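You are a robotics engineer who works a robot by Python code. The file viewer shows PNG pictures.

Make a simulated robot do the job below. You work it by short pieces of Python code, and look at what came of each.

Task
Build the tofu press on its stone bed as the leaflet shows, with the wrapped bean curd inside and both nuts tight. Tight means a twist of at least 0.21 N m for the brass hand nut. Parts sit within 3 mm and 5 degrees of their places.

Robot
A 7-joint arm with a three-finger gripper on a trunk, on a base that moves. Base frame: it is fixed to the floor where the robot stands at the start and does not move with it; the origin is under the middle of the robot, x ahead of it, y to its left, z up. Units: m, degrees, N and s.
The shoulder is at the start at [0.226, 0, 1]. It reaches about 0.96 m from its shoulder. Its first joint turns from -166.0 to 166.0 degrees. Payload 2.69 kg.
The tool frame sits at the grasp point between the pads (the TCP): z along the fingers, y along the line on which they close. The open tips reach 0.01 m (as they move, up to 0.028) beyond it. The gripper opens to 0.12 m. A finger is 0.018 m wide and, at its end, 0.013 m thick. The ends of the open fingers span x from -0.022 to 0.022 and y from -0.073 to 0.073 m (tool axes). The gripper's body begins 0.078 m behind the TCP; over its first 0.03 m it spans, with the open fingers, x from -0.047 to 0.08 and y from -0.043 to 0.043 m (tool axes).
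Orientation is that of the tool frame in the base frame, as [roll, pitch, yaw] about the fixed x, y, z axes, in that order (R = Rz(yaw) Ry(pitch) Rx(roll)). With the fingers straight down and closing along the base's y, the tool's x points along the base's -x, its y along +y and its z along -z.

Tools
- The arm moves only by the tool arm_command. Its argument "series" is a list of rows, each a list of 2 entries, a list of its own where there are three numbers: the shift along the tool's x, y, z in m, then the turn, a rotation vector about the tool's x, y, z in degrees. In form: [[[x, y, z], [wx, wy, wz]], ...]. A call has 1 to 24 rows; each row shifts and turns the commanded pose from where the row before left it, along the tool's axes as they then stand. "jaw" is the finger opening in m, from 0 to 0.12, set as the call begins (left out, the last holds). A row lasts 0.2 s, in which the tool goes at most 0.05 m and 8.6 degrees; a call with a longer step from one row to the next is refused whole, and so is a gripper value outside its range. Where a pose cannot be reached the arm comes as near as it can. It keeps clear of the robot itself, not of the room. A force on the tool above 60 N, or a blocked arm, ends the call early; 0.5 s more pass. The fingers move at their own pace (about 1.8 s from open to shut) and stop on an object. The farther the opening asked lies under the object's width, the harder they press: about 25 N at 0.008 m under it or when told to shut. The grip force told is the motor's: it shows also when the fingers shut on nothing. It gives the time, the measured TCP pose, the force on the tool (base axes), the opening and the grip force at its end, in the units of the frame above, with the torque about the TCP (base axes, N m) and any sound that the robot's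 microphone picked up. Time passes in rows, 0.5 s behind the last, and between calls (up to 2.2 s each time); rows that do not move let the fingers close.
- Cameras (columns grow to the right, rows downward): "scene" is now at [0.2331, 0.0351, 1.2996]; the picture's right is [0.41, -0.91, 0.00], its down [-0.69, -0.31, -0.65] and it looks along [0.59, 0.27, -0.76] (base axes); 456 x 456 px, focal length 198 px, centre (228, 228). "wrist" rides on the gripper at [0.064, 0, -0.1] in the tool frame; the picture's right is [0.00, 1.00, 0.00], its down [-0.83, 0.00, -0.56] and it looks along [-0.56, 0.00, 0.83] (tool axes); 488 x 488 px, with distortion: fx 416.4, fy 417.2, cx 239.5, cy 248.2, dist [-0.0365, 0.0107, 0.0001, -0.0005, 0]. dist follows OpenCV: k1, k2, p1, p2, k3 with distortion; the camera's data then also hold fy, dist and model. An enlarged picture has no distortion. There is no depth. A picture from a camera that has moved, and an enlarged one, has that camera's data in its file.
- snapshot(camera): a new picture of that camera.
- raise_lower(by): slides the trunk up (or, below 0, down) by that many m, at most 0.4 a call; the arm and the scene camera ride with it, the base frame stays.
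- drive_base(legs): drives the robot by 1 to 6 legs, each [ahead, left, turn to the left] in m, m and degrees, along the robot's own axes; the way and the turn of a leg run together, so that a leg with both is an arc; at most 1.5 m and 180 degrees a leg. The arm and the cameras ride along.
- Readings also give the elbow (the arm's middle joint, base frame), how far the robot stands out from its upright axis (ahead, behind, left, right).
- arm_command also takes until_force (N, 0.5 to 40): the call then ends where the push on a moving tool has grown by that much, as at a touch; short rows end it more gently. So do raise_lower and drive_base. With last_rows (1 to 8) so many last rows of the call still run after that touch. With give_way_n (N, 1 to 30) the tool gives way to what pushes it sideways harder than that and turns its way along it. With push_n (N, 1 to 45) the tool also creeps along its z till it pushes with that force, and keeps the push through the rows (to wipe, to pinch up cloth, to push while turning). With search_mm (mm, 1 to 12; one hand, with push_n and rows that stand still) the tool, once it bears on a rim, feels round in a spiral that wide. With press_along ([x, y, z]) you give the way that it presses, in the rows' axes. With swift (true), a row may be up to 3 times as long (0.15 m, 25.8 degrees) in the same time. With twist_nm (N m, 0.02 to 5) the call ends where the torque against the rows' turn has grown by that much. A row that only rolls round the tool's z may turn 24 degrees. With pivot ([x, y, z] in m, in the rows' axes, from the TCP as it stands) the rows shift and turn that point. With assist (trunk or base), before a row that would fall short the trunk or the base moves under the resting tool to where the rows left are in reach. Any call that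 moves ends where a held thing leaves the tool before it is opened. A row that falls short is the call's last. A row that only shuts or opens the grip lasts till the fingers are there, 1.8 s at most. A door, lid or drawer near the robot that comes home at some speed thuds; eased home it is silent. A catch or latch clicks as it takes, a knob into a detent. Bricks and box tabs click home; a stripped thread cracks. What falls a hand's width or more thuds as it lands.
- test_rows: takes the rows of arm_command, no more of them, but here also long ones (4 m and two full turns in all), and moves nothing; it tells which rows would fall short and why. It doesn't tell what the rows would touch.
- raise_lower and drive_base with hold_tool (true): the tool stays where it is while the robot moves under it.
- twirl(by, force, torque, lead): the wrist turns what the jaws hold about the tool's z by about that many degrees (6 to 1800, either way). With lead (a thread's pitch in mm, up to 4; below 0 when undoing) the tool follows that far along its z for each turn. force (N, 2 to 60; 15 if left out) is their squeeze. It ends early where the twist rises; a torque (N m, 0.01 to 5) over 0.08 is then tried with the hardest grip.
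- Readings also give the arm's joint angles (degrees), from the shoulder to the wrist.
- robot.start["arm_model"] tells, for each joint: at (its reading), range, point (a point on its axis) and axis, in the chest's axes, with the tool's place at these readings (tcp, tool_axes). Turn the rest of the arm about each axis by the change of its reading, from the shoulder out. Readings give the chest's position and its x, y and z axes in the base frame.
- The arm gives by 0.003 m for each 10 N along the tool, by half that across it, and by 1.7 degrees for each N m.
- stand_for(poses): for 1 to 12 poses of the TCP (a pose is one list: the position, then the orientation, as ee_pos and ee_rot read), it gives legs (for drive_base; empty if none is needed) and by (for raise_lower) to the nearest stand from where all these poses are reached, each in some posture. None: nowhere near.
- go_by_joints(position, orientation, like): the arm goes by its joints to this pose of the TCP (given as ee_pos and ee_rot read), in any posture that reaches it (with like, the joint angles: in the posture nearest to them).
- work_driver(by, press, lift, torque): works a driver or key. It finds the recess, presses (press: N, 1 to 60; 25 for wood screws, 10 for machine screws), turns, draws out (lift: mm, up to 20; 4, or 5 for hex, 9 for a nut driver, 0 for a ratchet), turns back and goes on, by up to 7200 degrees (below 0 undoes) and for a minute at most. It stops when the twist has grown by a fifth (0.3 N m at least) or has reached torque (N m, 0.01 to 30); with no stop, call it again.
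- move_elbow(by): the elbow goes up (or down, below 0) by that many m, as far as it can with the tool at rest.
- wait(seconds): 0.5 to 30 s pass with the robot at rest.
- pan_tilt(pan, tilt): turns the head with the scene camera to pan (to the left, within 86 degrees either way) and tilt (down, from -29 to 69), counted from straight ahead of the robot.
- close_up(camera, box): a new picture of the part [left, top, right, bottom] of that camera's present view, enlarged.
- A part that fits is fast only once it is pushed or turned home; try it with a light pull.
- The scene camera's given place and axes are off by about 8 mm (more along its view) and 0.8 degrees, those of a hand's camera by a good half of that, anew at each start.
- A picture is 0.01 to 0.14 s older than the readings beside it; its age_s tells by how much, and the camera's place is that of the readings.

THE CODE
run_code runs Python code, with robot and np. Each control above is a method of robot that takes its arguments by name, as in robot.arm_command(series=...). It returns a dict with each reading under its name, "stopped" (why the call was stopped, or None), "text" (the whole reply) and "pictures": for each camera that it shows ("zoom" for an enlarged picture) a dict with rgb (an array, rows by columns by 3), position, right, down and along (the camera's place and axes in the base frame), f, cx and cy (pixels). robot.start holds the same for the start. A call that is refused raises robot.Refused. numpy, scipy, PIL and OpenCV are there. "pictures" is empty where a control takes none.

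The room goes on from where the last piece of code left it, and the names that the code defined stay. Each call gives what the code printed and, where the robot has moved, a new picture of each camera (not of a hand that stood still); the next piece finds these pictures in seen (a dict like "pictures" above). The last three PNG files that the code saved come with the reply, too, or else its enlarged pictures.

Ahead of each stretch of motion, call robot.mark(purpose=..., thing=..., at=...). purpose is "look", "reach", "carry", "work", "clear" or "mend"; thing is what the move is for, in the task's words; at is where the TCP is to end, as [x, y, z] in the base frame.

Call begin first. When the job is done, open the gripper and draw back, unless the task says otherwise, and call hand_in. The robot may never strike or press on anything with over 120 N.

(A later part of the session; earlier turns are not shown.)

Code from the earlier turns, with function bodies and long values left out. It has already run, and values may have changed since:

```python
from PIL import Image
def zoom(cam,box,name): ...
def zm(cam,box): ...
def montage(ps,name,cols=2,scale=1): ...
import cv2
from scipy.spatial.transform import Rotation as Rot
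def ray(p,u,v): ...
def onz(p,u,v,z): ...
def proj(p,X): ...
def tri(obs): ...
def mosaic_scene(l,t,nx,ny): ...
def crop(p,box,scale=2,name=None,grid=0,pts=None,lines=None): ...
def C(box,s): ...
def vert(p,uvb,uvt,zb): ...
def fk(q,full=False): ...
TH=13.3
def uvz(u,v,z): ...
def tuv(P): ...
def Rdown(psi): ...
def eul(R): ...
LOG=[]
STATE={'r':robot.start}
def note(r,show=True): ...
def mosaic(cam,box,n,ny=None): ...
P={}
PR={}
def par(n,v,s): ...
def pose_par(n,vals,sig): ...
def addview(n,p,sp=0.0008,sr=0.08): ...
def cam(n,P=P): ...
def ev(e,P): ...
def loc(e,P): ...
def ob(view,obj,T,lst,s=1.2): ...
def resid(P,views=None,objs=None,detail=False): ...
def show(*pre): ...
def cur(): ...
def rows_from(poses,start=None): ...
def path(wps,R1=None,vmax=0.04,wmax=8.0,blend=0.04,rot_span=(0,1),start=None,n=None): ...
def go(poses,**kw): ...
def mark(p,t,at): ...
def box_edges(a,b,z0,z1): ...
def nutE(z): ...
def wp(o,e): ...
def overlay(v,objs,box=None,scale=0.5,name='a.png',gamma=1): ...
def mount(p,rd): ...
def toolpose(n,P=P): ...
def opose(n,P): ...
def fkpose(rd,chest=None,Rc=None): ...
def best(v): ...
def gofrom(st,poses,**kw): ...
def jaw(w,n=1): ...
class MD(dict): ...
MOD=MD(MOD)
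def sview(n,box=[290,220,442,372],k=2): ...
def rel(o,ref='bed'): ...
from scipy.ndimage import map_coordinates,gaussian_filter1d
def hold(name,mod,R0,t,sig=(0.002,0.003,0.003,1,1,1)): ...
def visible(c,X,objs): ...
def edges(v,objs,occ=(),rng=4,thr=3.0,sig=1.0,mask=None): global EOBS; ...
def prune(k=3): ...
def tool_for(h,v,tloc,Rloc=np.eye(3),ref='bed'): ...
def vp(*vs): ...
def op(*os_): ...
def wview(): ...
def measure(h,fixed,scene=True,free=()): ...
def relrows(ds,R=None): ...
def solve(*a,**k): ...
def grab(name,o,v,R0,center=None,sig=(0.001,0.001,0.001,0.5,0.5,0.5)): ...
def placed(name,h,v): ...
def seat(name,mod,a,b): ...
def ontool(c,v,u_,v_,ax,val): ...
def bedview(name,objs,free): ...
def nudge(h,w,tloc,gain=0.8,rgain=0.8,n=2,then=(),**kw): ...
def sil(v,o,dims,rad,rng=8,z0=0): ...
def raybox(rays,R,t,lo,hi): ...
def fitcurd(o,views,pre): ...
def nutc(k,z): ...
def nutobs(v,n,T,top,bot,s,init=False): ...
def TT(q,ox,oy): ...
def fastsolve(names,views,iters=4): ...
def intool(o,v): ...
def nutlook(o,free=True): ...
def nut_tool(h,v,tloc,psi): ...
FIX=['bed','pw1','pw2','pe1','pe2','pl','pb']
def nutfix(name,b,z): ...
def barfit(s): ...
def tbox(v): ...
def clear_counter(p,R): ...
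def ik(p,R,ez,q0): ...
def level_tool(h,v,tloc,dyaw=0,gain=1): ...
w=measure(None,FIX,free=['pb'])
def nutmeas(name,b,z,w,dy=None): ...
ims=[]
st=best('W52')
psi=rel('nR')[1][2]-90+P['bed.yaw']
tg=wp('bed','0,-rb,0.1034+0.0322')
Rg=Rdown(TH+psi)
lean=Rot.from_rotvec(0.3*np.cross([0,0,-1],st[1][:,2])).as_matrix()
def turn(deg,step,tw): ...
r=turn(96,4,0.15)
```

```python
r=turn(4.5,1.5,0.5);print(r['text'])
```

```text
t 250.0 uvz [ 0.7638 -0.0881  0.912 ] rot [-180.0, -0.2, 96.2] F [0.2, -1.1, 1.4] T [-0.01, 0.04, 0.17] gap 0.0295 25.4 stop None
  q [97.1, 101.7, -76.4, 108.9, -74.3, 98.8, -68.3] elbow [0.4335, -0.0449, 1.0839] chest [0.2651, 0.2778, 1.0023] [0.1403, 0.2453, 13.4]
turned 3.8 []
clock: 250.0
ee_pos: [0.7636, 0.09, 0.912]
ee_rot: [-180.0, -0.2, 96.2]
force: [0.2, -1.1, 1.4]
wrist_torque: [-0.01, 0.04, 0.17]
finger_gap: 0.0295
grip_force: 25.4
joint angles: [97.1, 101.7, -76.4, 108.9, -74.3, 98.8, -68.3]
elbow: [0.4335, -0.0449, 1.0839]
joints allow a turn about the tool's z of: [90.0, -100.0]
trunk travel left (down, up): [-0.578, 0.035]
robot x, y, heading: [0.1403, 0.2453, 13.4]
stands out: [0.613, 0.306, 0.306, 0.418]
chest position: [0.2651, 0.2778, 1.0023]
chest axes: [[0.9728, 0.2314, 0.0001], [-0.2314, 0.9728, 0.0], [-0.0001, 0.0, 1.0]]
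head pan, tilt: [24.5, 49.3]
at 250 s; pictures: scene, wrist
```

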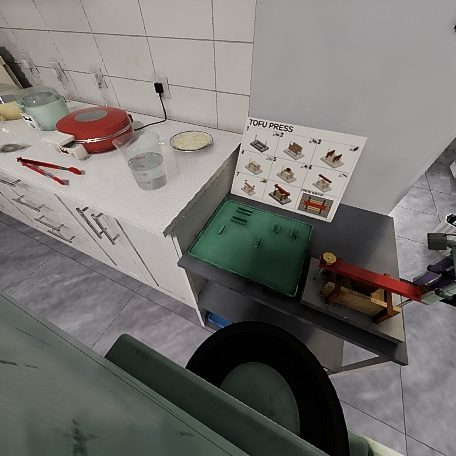

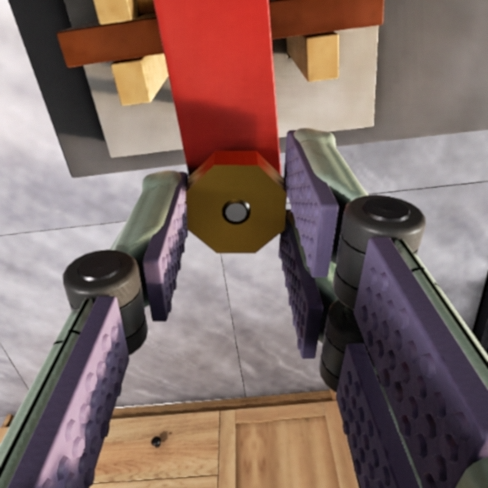

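```python
def tighten(goal=0.29,maxn=4,deg=6):
    for k in range(maxn):
        r=turn(deg,1.5,0.3)
        if r['wrist_torque'][2]>=goal or r['stopped']: break
    return r
r=tighten()
w=measure(None,FIX);nutmeas('nR','-rb',0.1034,w,0)
overlay(w,['nR'],(500,400,1400,1200),0.6);
```

```text
t 251.1 uvz [ 0.7638 -0.0881  0.912 ] rot [180.0, 0.0, 90.2] F [-0.6, -0.4, 0.9] T [0.01, 0.02, 0.22] gap 0.0295 24.9 stop None
  q [97.2, 102.2, -76.7, 108.9, -74.0, 98.3, -62.5] elbow [0.4313, -0.0442, 1.0853] chest [0.2652, 0.2778, 1.0022] [0.1403, 0.2453, 13.4]
turned 6.0 []
t 252.1 uvz [ 0.7637 -0.0881  0.912 ] rot [180.0, 0.0, 84.3] F [0.1, 0.2, 0.5] T [0.01, -0.01, 0.24] gap 0.0295 24.9 stop None
  q [97.4, 102.7, -77.1, 108.9, -73.6, 97.7, -56.8] elbow [0.4315, -0.0453, 1.0882] chest [0.2652, 0.2778, 1.0022] [0.1403, 0.2452, 13.4]
turned 5.9 []
t 253.4 uvz [ 0.7637 -0.0881  0.9119] rot [-179.9, 0.0, 78.2] F [-1.2, -0.7, 0.2] T [0.04, -0.07, 0.32] gap 0.0295 25.3 stop None
  q [97.5, 103.3, -77.5, 109.0, -73.2, 97.1, -50.8] elbow [0.4306, -0.0403, 1.0913] chest [0.2652, 0.2778, 1.0022] [0.1403, 0.2453, 13.4]
turned 6.1 []
W53 [26, 53]  [ 0.7637 -0.0884  0.9119]
nR (8, 4) (array([  -0.0587, -101.919 ,  103.4789]), array([ 0.0404, -0.0575, 20.1576])) (array([ 0.0535, -0.0793, 22.2313]), array([-0.0401, -0.0747,  0.1986]))
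at 253 s; pictures: scene, wrist, a.png
```

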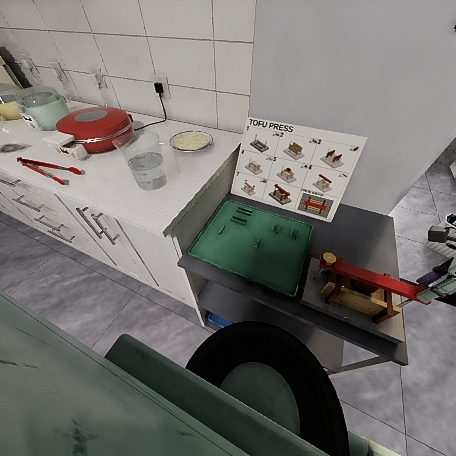

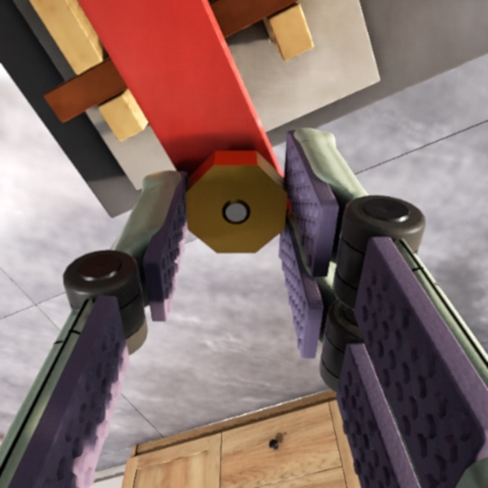

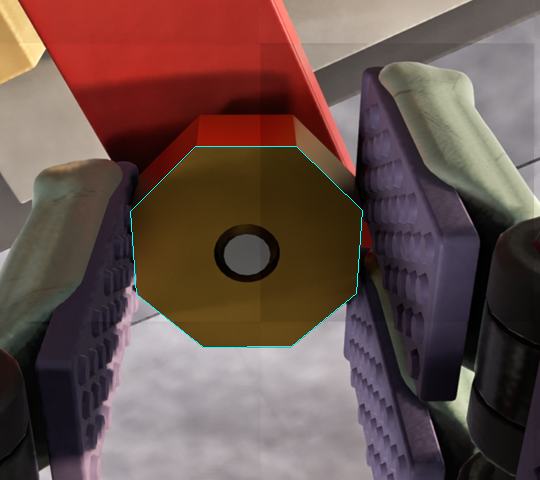

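```python
mark('clear','second brass hand nut',uvz(0.7637,-0.0884,0.955))
r=jaw(0.042)
for rg in (4,3): edges('S52',['nL'],[],rg,2,0.6); solve(['nL.yaw'],['S52'],['nL'])
print(rel('nL'))
st=best('W53');psi=rel('nL')[1][2]-135+P['bed.yaw'];tg=wp('bed','0,rb,0.1034+0.033')
mark('reach','first brass hand nut',tg)
r=gofrom(st,path([uvz(0.7637,-0.0884,0.96),tg+[0,0,0.047],tg],Rdown(TH+psi),start=st,blend=0.025,vmax=0.025,rot_span=(0.2,0.8)))
w=measure(None,FIX);nutmeas('nL','rb',0.1034,w)
overlay(w,['nL'],(500,400,1400,1200),0.6);
```

```text
t 253.9 uvz [ 0.7637 -0.088   0.9119] rot [-180.0, 0.0, 77.6] F [0.7, 0.3, 0.7] T [-0.02, 0.01, -0.01] gap 0.0419 0.1 stop None
  q [97.5, 103.3, -77.6, 109.0, -73.2, 97.1, -50.3] elbow [0.4289, -0.0433, 1.0944] chest [0.2652, 0.2778, 1.0022] [0.1403, 0.2453, 13.4]
(array([  0.1679, 101.9259, 103.3961]), array([0.0066, 0.013 , 9.4919]))
t 257.1 uvz [0.7638 0.1166 0.9118] rot [179.9, 0.0, 67.3] F [0.4, 0.1, -0.4] T [0.03, 0.03, -0.02] gap 0.0419 0.2 stop None
  q [83.7, 109.6, -74.2, 127.1, -65.1, 90.2, -7.7] elbow [0.5091, -0.0065, 1.1294] chest [0.264, 0.2764, 1.0003] [0.1403, 0.2453, 13.4]
W54 [32, 51]  [0.7641 0.1154 0.9119]
nL (8, 4) (array([  0.0293, 101.7805, 103.2836]), array([ 0.0409, -0.0504,  8.9885])) (array([-0.1508, -0.1547, 22.3681]), array([ 0.1337, -0.0804, -0.146 ]))
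at 257 s; pictures: scene, wrist, a.png
```

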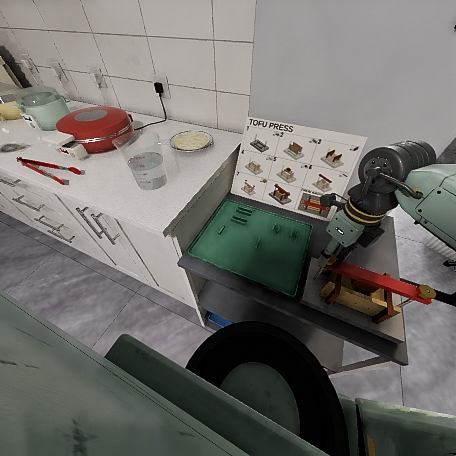

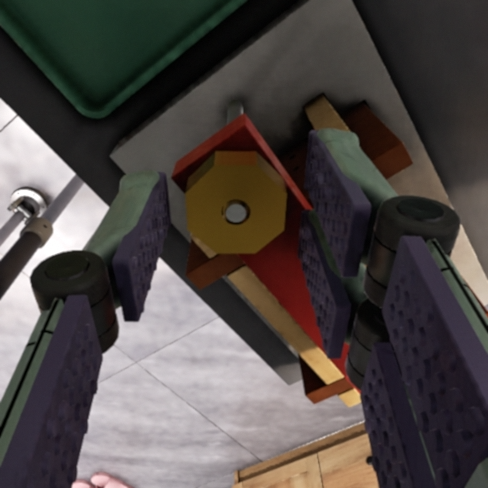

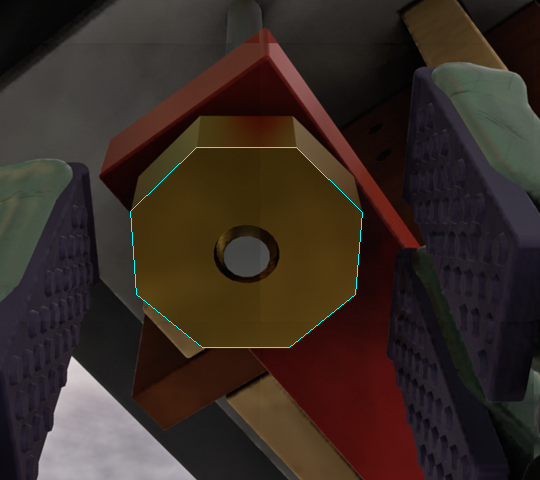

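```python
mark('work','first brass hand nut',tg)
r=jaw(0.0)
r=turn(6,1.5,0.4)
```

```text
t 257.9 uvz [0.7637 0.1166 0.9119] rot [-180.0, 0.0, 67.3] F [0.3, 0.7, -0.2] T [-0.05, 0.08, 0.01] gap 0.0297 24.6 stop None
  q [83.7, 109.6, -74.1, 127.1, -65.0, 90.2, -7.8] elbow [0.5067, -0.0057, 1.1307] chest [0.264, 0.2764, 1.0003] [0.1403, 0.2453, 13.4]
t 258.9 uvz [0.7637 0.1164 0.9119] rot [-179.9, 0.2, 66.1] F [-1.3, -0.1, 0.0] T [-0.01, 0.06, -0.14] gap 0.0297 24.7 stop stopped in row 3: the torque grew by the amount asked; the commanded pose is now the measured one
  q [83.7, 109.8, -74.3, 127.0, -64.8, 90.1, -6.6] elbow [0.5074, -0.0042, 1.1328] chest [0.264, 0.2764, 1.0003] [0.1404, 0.2453, 13.4]
turned 1.2 []
at 259 s; pictures: scene, wrist
```

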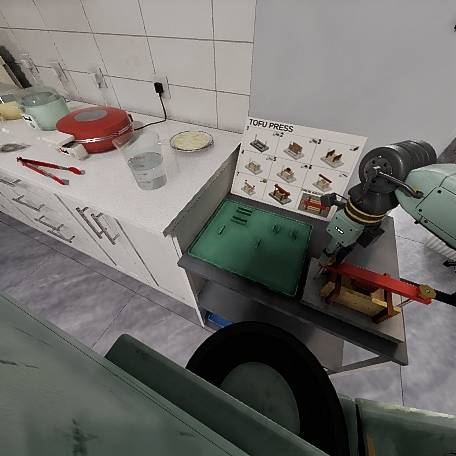

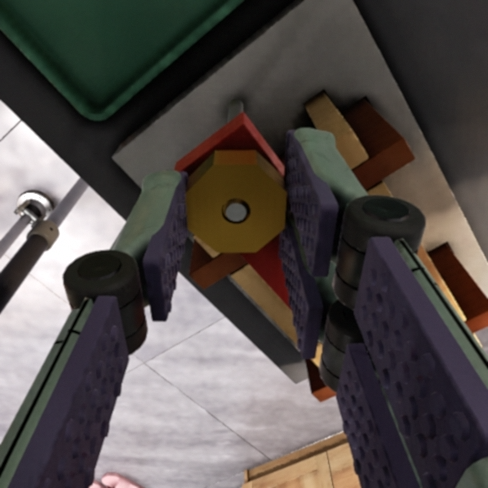

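```python
w=measure(None,FIX);nutmeas('nL','rb',0.1034,w,0);print(r['text'])
overlay(w,['nL'],(500,400,1400,1200),0.6,gamma=0.7);overlay('S'+w[1:],[],(0,80,350,400),2,'b.png',0.7);
```

```text
W55 [32, 52]  [0.764  0.1152 0.9119]
nL (8, 4) (array([  0.0278, 101.8168, 103.2406]), array([ 0.0536, -0.0757,  8.5518])) (array([ 0.1441, -0.1191, 22.4685]), array([ 0.0995, -0.3293,  0.7006]))
clock: 258.9
ee_pos: [0.7164, 0.289, 0.9119]
ee_rot: [-179.9, 0.2, 66.1]
force: [-1.3, -0.1, 0.0]
wrist_torque: [-0.01, 0.06, -0.14]
finger_gap: 0.0297
grip_force: 24.7
joint angles: [83.7, 109.8, -74.3, 127.0, -64.8, 90.1, -6.6]
elbow: [0.5074, -0.0042, 1.1328]
joints allow a turn about the tool's z of: [20.0, -170.0]
trunk travel left (down, up): [-0.578, 0.035]
robot x, y, heading: [0.1404, 0.2453, 13.4]
stands out: [0.631, 0.306, 0.306, 0.406]
chest position: [0.264, 0.2764, 1.0003]
chest axes: [[0.9729, 0.2314, 0.0001], [-0.2314, 0.9729, 0.0], [-0.0001, 0.0, 1.0]]
head pan, tilt: [24.5, 49.3]
stopped in row 3: the torque grew by the amount asked; the commanded pose is now the measured one
at 259 s; pictures: a.png, b.png
```

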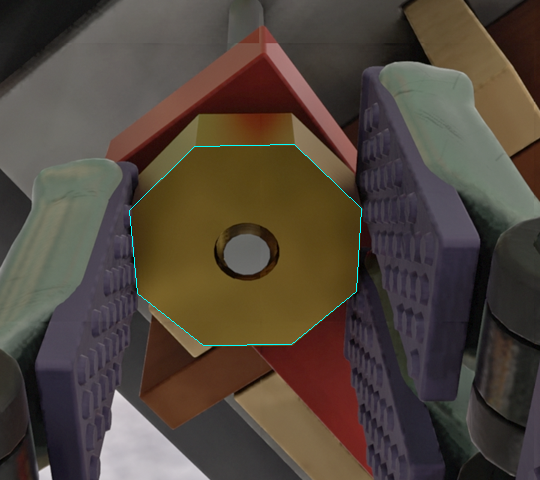

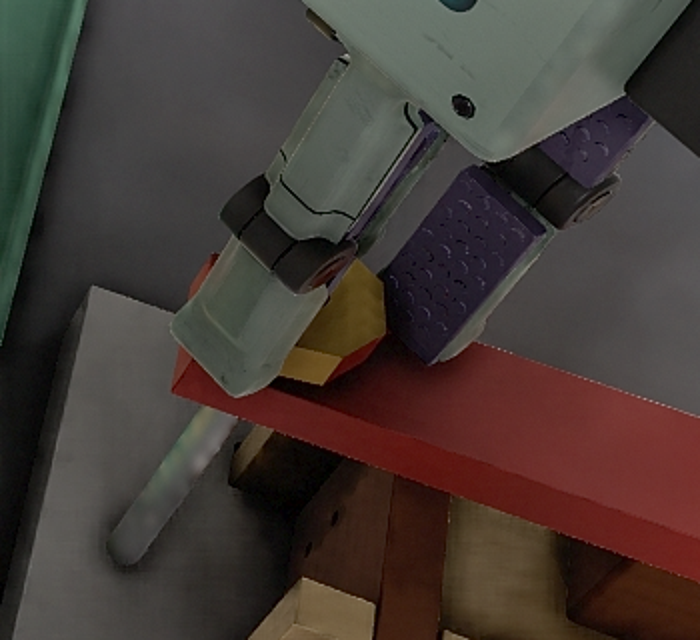

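```python
r=note(robot.arm_command(series=[[[0,0,0],[0,0,0.6]]]*2));print([l for l in r['text'].split('\n') if ':' not in l or 'sound' in l])
w=measure(None,FIX);nutmeas('nL','rb',0.1034,w,0)
print([(l['clock'],k,v) for l in LOG for k,v in l.items() if k not in LOG[0] and k not in('mean force',)])
overlay(w,['nL'],(500,400,1400,1200),0.4,gamma=0.7);
```

```text
t 259.5 uvz [0.7637 0.1164 0.9119] rot [-179.9, 0.2, 66.0] F [-0.5, 0.5, 0.9] T [-0.1, -0.07, 0.49] gap 0.0297 25.1 stop None
  q [83.7, 109.8, -74.3, 127.0, -64.8, 90.1, -6.5] elbow [0.5059, -0.0091, 1.1321] chest [0.264, 0.2764, 1.0003] [0.1403, 0.2452, 13.4]
[]
W56 [33, 53]  [0.764  0.1152 0.9119]
nL (8, 4) (array([  0.0318, 101.8079, 103.2152]), array([ 0.0461, -0.0679,  8.4838])) (array([ 0.1283, -0.1094, 22.4773]), array([ 0.1003, -0.3022,  0.7621]))
[(5.9, "joints allow a turn about the tool's z of", [200.0, -150.0]), (7.0, "joints allow a turn about the tool's z of", [200.0, -150.0]), (8.0, "joints allow a turn about the tool's z of", [200.0, -150.0]), (11.8, "joints allow a turn about the tool's z of", [120.0, -110.0]), (12.9, "joints allow a turn about the tool's z of", [140.0, -110.0]), (15.1, "joints allow a turn about the tool's z of", [150.0, -110.0]), (15.1, 'stopped in row 8', "the force on the tool changed by as much as was asked; the commanded pose now lies on the row's line, as far along as the tool got"), (15.6, "joints allow a turn about the tool's z of", [150.0, -110.0]), (16.6, "joints allow a turn about the tool's z of", [150.0, -110.0]), (20.4, "joints allow a turn about the tool's z of", [210.0, -140.0]), (21.4, "joints allow a turn about the tool's z of", [210.0, -140.0]), (25.6, "joints allow a turn about the tool's z of", [120.0, -110.0]), (26.7, "joints allow a turn about the tool's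 z of", [120.0, -110.0]), (28.2, "joints allow a turn about the tool's z of", [130.0, -110.0]), (28.2, 'stopped in row 5', "the force on the tool changed by as much as was asked; the commanded pose now lies on the row's line, as far along as the tool got"), (29.9, "joints allow a turn about the tool's z of", [130.0, -110.0]), (29.9, 'stopped in row 6', "the force on the tool changed by as much as was asked; the commanded pose now lies on the row's line, as far along as the tool got"), (30.6, "joints allow a turn about the tool's z of", [130.0, -110.0]), (34.7, "joints allow a turn about the tool's z of", [310.0, -40.0]), (35.7, "joints allow a turn about the tool's z of", [310.0, -40.0]), (38.8, "joints allow a turn about the tool's z of", [80.0, -10.0]), (39.5, "joints allow a turn about the tool's z of", [80.0, -10.0]), (41.7, "joints allow a turn about the tool's z of", [120.0, -10.0]), (45.3, "joints allow a turn about the tool's z of", [180.0, -10.0]), (45.3, 'stopped in row 14', "the force on the tool changed by as much as was asked; the commanded pose now lies on the row's line, as far along as the tool got"), (46.0, "joints allow a turn about the tool's z of", [180.0, -10.0]), (49.4, "joints allow a turn about the tool's z of", [300.0, -50.0]), (50.4, "joints allow a turn about the tool's z of", [300.0, -50.0]), (53.4, "joints allow a turn about the tool's z of", [40.0, -40.0]), (55.8, "joints allow a turn about the tool's z of", [60.0, -30.0]), (59.3, "joints allow a turn about the tool's z of", [110.0, -30.0]), (59.3, 'stopped in row 14', "the force on the tool changed by as much as was asked; the commanded pose now lies on the row's line, as far along as the tool got"), (60.1, "joints allow a turn about the tool's z of", [110.0, -30.0]), (61.3, "joints allow a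 turn about the tool's z of", [30.0, -40.0]), (64.0, "joints allow a turn about the tool's z of", [210.0, -140.0]), (64.9, "joints allow a turn about the tool's z of", [200.0, -140.0]), (66.0, "joints allow a turn about the tool's z of", [200.0, -140.0]), (69.8, "joints allow a turn about the tool's z of", [60.0, -110.0]), (72.1, "joints allow a turn about the tool's z of", [100.0, -110.0]), (72.9, "joints allow a turn about the tool's z of", [100.0, -110.0]), (75.8, "joints allow a turn about the tool's z of", [210.0, -140.0]), (76.9, "joints allow a turn about the tool's z of", [210.0, -140.0]), (80.2, "joints allow a turn about the tool's z of", [80.0, -110.0]), (83.0, "joints allow a turn about the tool's z of", [100.0, -110.0]), (83.0, 'stopped in row 12', "the force on the tool changed by as much as was asked; the commanded pose now lies on the row's line, as far along as the tool got"), (83.8, "joints allow a turn about the tool's z of", [100.0, -110.0]), (87.1, "joints allow a turn about the tool's z of", [200.0, -150.0]), (88.0, "joints allow a turn about the tool's z of", [200.0, -150.0]), (91.6, "joints allow a turn about the tool's z of", [60.0, -110.0]), (95.1, "joints allow a turn about the tool's z of", [90.0, -110.0]), (95.1, 'stopped in row 14', "the force on the tool changed by as much as was asked; the commanded pose now lies on the row's line, as far along as the tool got"), (96.1, "joints allow a turn about the tool's z of", [90.0, -110.0]), (99.7, "joints allow a turn about the tool's z of", [240.0, -110.0]), (100.5, "joints allow a turn about the tool's z of", [240.0, -110.0]), (101.0, "joints allow a turn about the tool's z of", [240.0, -110.0]), (101.8, "joints allow a turn about the tool's z of", [240.0, -110.0]), (105.1, "joints allow a turn about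 the tool's z of", [60.0, -20.0]), (105.8, "joints allow a turn about the tool's z of", [60.0, -20.0]), (108.2, "joints allow a turn about the tool's z of", [70.0, -20.0]), (109.8, "joints allow a turn about the tool's z of", [70.0, -20.0]), (109.8, 'stopped in row 5', "the force on the tool changed by as much as was asked; the commanded pose now lies on the row's line, as far along as the tool got"), (112.4, "joints allow a turn about the tool's z of", [0.0, -250.0]), (113.1, "joints allow a turn about the tool's z of", [20.0, -260.0]), (171.4, 'fingers rolled', 1260.0), (171.4, 'strokes', 9), (175.4, "joints allow a turn about the tool's z of", [340.0, 0.0]), (177.1, "joints allow a turn about the tool's z of", [340.0, 0.0]), (177.8, "joints allow a turn about the tool's z of", [340.0, 0.0]), (178.6, "joints allow a turn about the tool's z of", [340.0, 0.0]), (182.9, "joints allow a turn about the tool's z of", [250.0, -20.0]), (186.1, "joints allow a turn about the tool's z of", [320.0, -20.0]), (186.1, 'stopped in row 14', "the force on the tool changed by as much as was asked; the commanded pose now lies on the row's line, as far along as the tool got"), (186.6, "joints allow a turn about the tool's z of", [320.0, -20.0]), (188.2, "joints allow a turn about the tool's z of", [100.0, -20.0]), (189.0, "joints allow a turn about the tool's z of", [100.0, -20.0]), (192.1, "joints allow a turn about the tool's z of", [0.0, -290.0]), (246.5, 'fingers rolled', 1110.0), (246.5, 'strokes', 8), (247.3, "joints allow a turn about the tool's z of", [180.0, -100.0]), (248.1, "joints allow a turn about the tool's z of", [180.0, -100.0]), (249.0, "joints allow a turn about the tool's z of", [160.0, -100.0]), (249.0, 'stopped in row 3', 'the torque grew by the amount asked; the commanded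 pose is now the measured one'), (250.0, "joints allow a turn about the tool's z of", [90.0, -100.0]), (251.1, "joints allow a turn about the tool's z of", [90.0, -110.0]), (252.1, "joints allow a turn about the tool's z of", [80.0, -110.0]), (253.4, "joints allow a turn about the tool's z of", [80.0, -120.0]), (253.9, "joints allow a turn about the tool's z of", [80.0, -120.0]), (257.1, "joints allow a turn about the tool's z of", [20.0, -170.0]), (257.9, "joints allow a turn about the tool's z of", [20.0, -170.0]), (258.9, "joints allow a turn about the tool's z of", [20.0, -170.0]), (258.9, 'stopped in row 3', 'the torque grew by the amount asked; the commanded pose is now the measured one'), (259.5, "joints allow a turn about the tool's z of", [20.0, -170.0])]
at 259 s; pictures: scene, wrist, a.png
```

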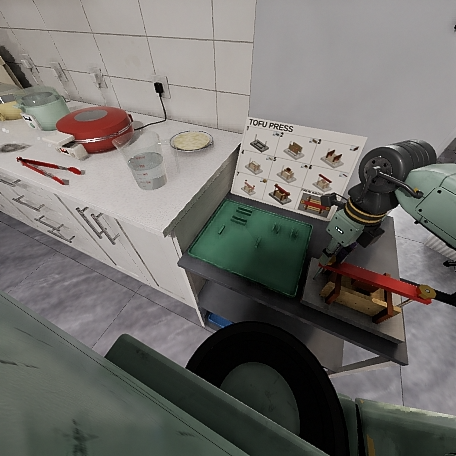

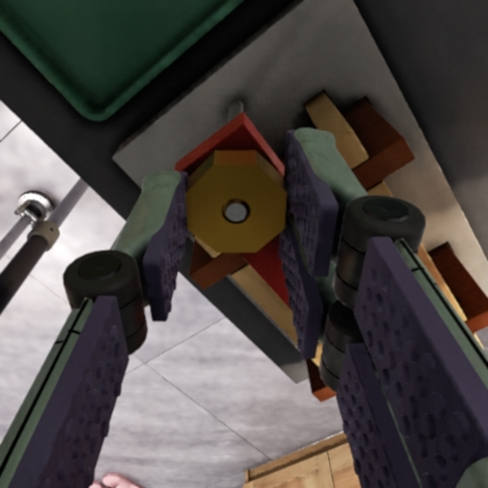

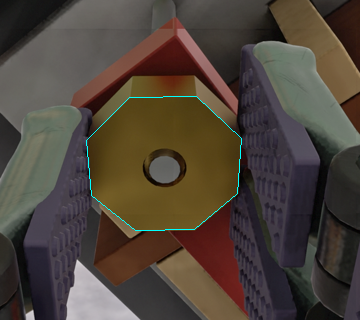

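```python
end=uvz(0.75,0.19,1.02)
mark('clear','tofu press',end)
r=jaw(0.05)
st=best(w)
r=gofrom(st,path([uvz(0.764,0.1152,0.985),end],None,start=st,blend=0.04))
placed('pl','hl','W30')
parts=['pw1','pw2','pe1','pe2','pl','pb','nL','nR']
for o in parts:
    for k in op(o): PR[k]=(P[k],0.001 if k[-2:] in('.u','.v','.z') else 1)
w=measure(None,['bed']+parts,free=parts)
for o in parts: print(o,rel(o))
overlay('S'+w[1:],[],(0,100,912,800),1.1,'a.png',0.7);overlay(w,[],None,0.5,'b.png',0.7)
Image.fromarray(zm('scene',[100,90,456,446])['rgb']).resize((912,912)).save('c.png')
```

```text
t 260.2 uvz [0.7637 0.1165 0.9119] rot [-179.9, 0.1, 65.2] F [0.0, -0.2, 0.5] T [-0.03, 0.02, 0.0] gap 0.0505 0.1 stop None
  q [83.7, 109.9, -74.3, 127.0, -64.7, 90.0, -5.9] elbow [0.5059, -0.0091, 1.1321] chest [0.264, 0.2764, 1.0003] [0.1403, 0.2453, 13.4]
t 261.9 uvz [0.7511 0.1918 1.0196] rot [-179.9, 0.2, 65.2] F [-0.1, -0.5, -0.7] T [0.0, -0.01, 0.04] gap 0.0505 0.0 stop None
  q [73.3, 114.0, -59.3, 120.9, -53.1, 101.1, 6.2] elbow [0.5499, 0.0383, 1.1649] chest [0.263, 0.2765, 1.0018] [0.1403, 0.2453, 13.4]
W57 [36, 72]  [0.7506 0.1889 1.0192]
pw1 (array([35.7517,  0.0171, -4.8821]), array([-0.0176, -0.0599, -0.0422]))
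pw2 (array([-35.8428,   0.0958,  -4.9693]), array([ 0.1337, -0.2483,  0.1964]))
pe1 (array([ -0.7644, -57.6406,  -5.1823]), array([ 0.0817,  0.2654, -0.0961]))
pe2 (array([-0.5018, 57.8157, -5.306 ]), array([-0.3274, -0.2319,  0.0325]))
pl (array([ 0.8243,  0.1509, 45.9588]), array([ 1.1953, -0.1599,  0.71  ]))
pb (array([ 0.0929, -0.2312, 89.3356]), array([ 0.0419, -0.1803,  0.1222]))
nL (array([ -0.1052, 101.8002, 103.7624]), array([ 0.2245, -0.035 ,  8.5236]))
nR (array([  -0.0403, -102.1649,  103.6536]), array([ 0.0163,  0.1378, 20.1473]))
at 262 s; pictures: scene, wrist, a.png, b.png, c.png
```

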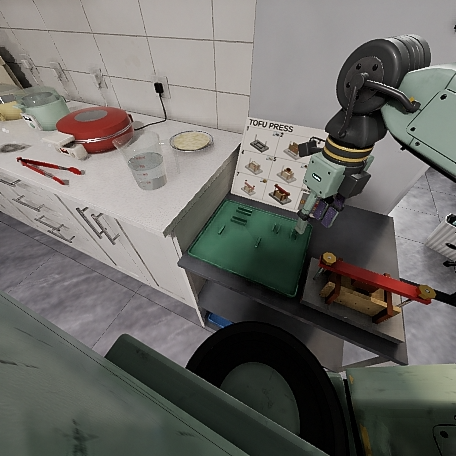

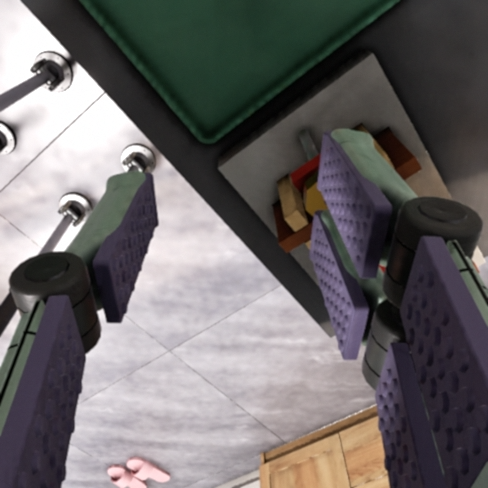

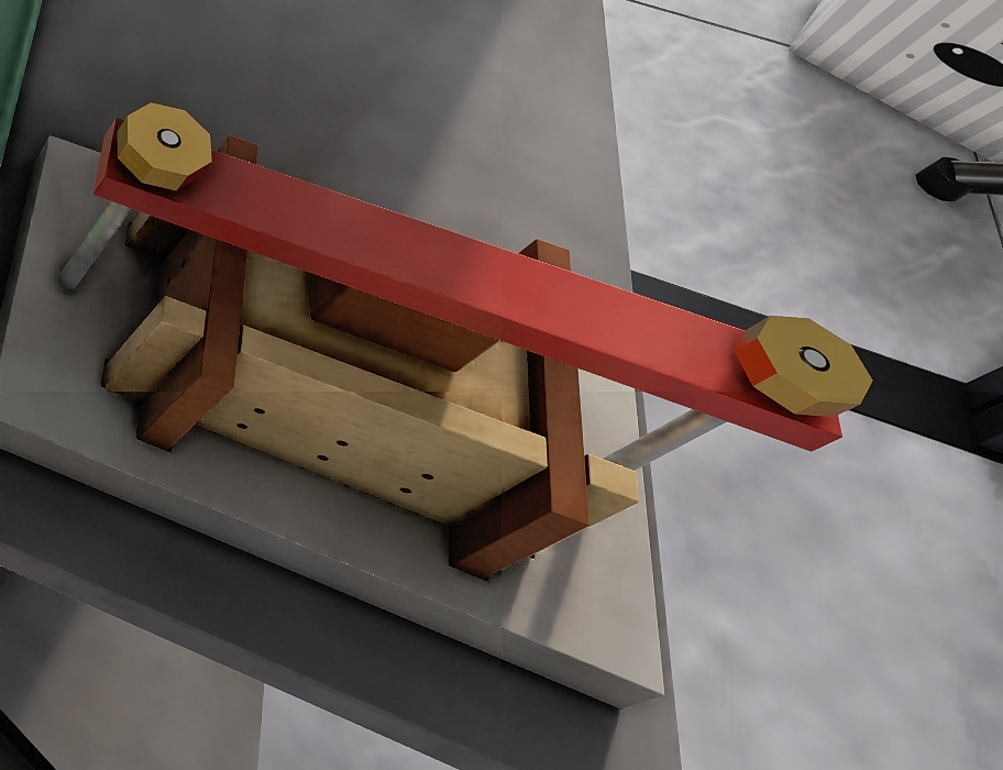

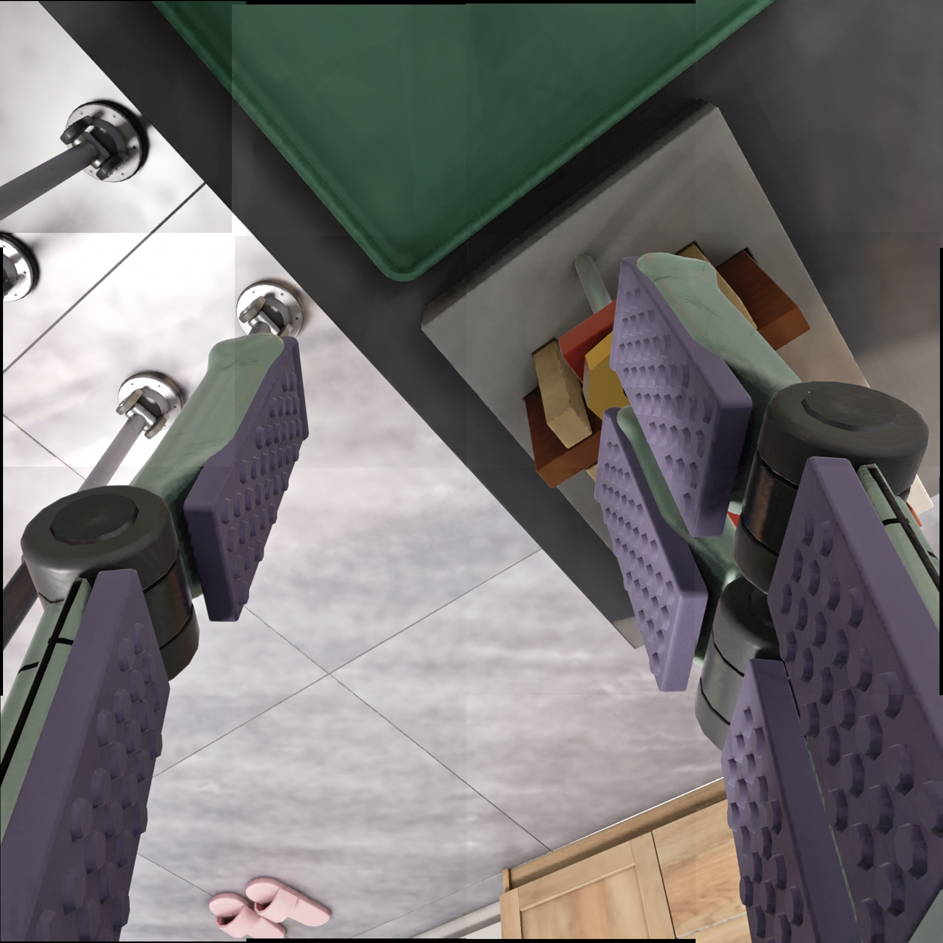

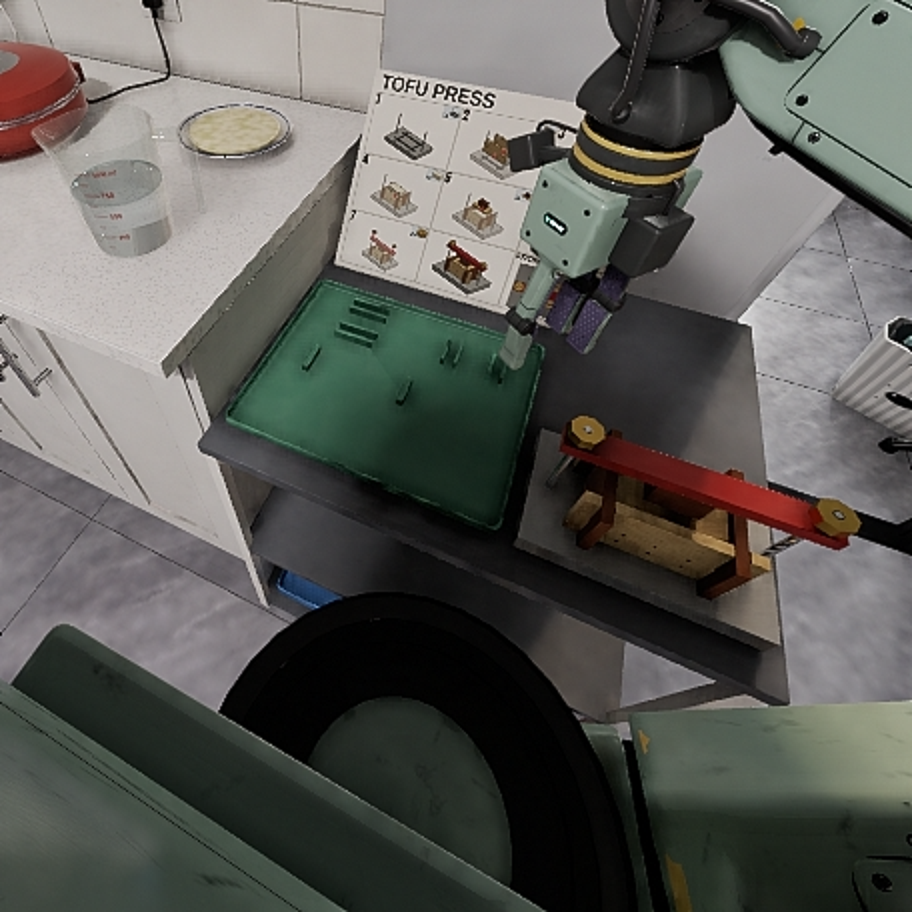

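Request:
hand_in()

```text
Handed in.
```

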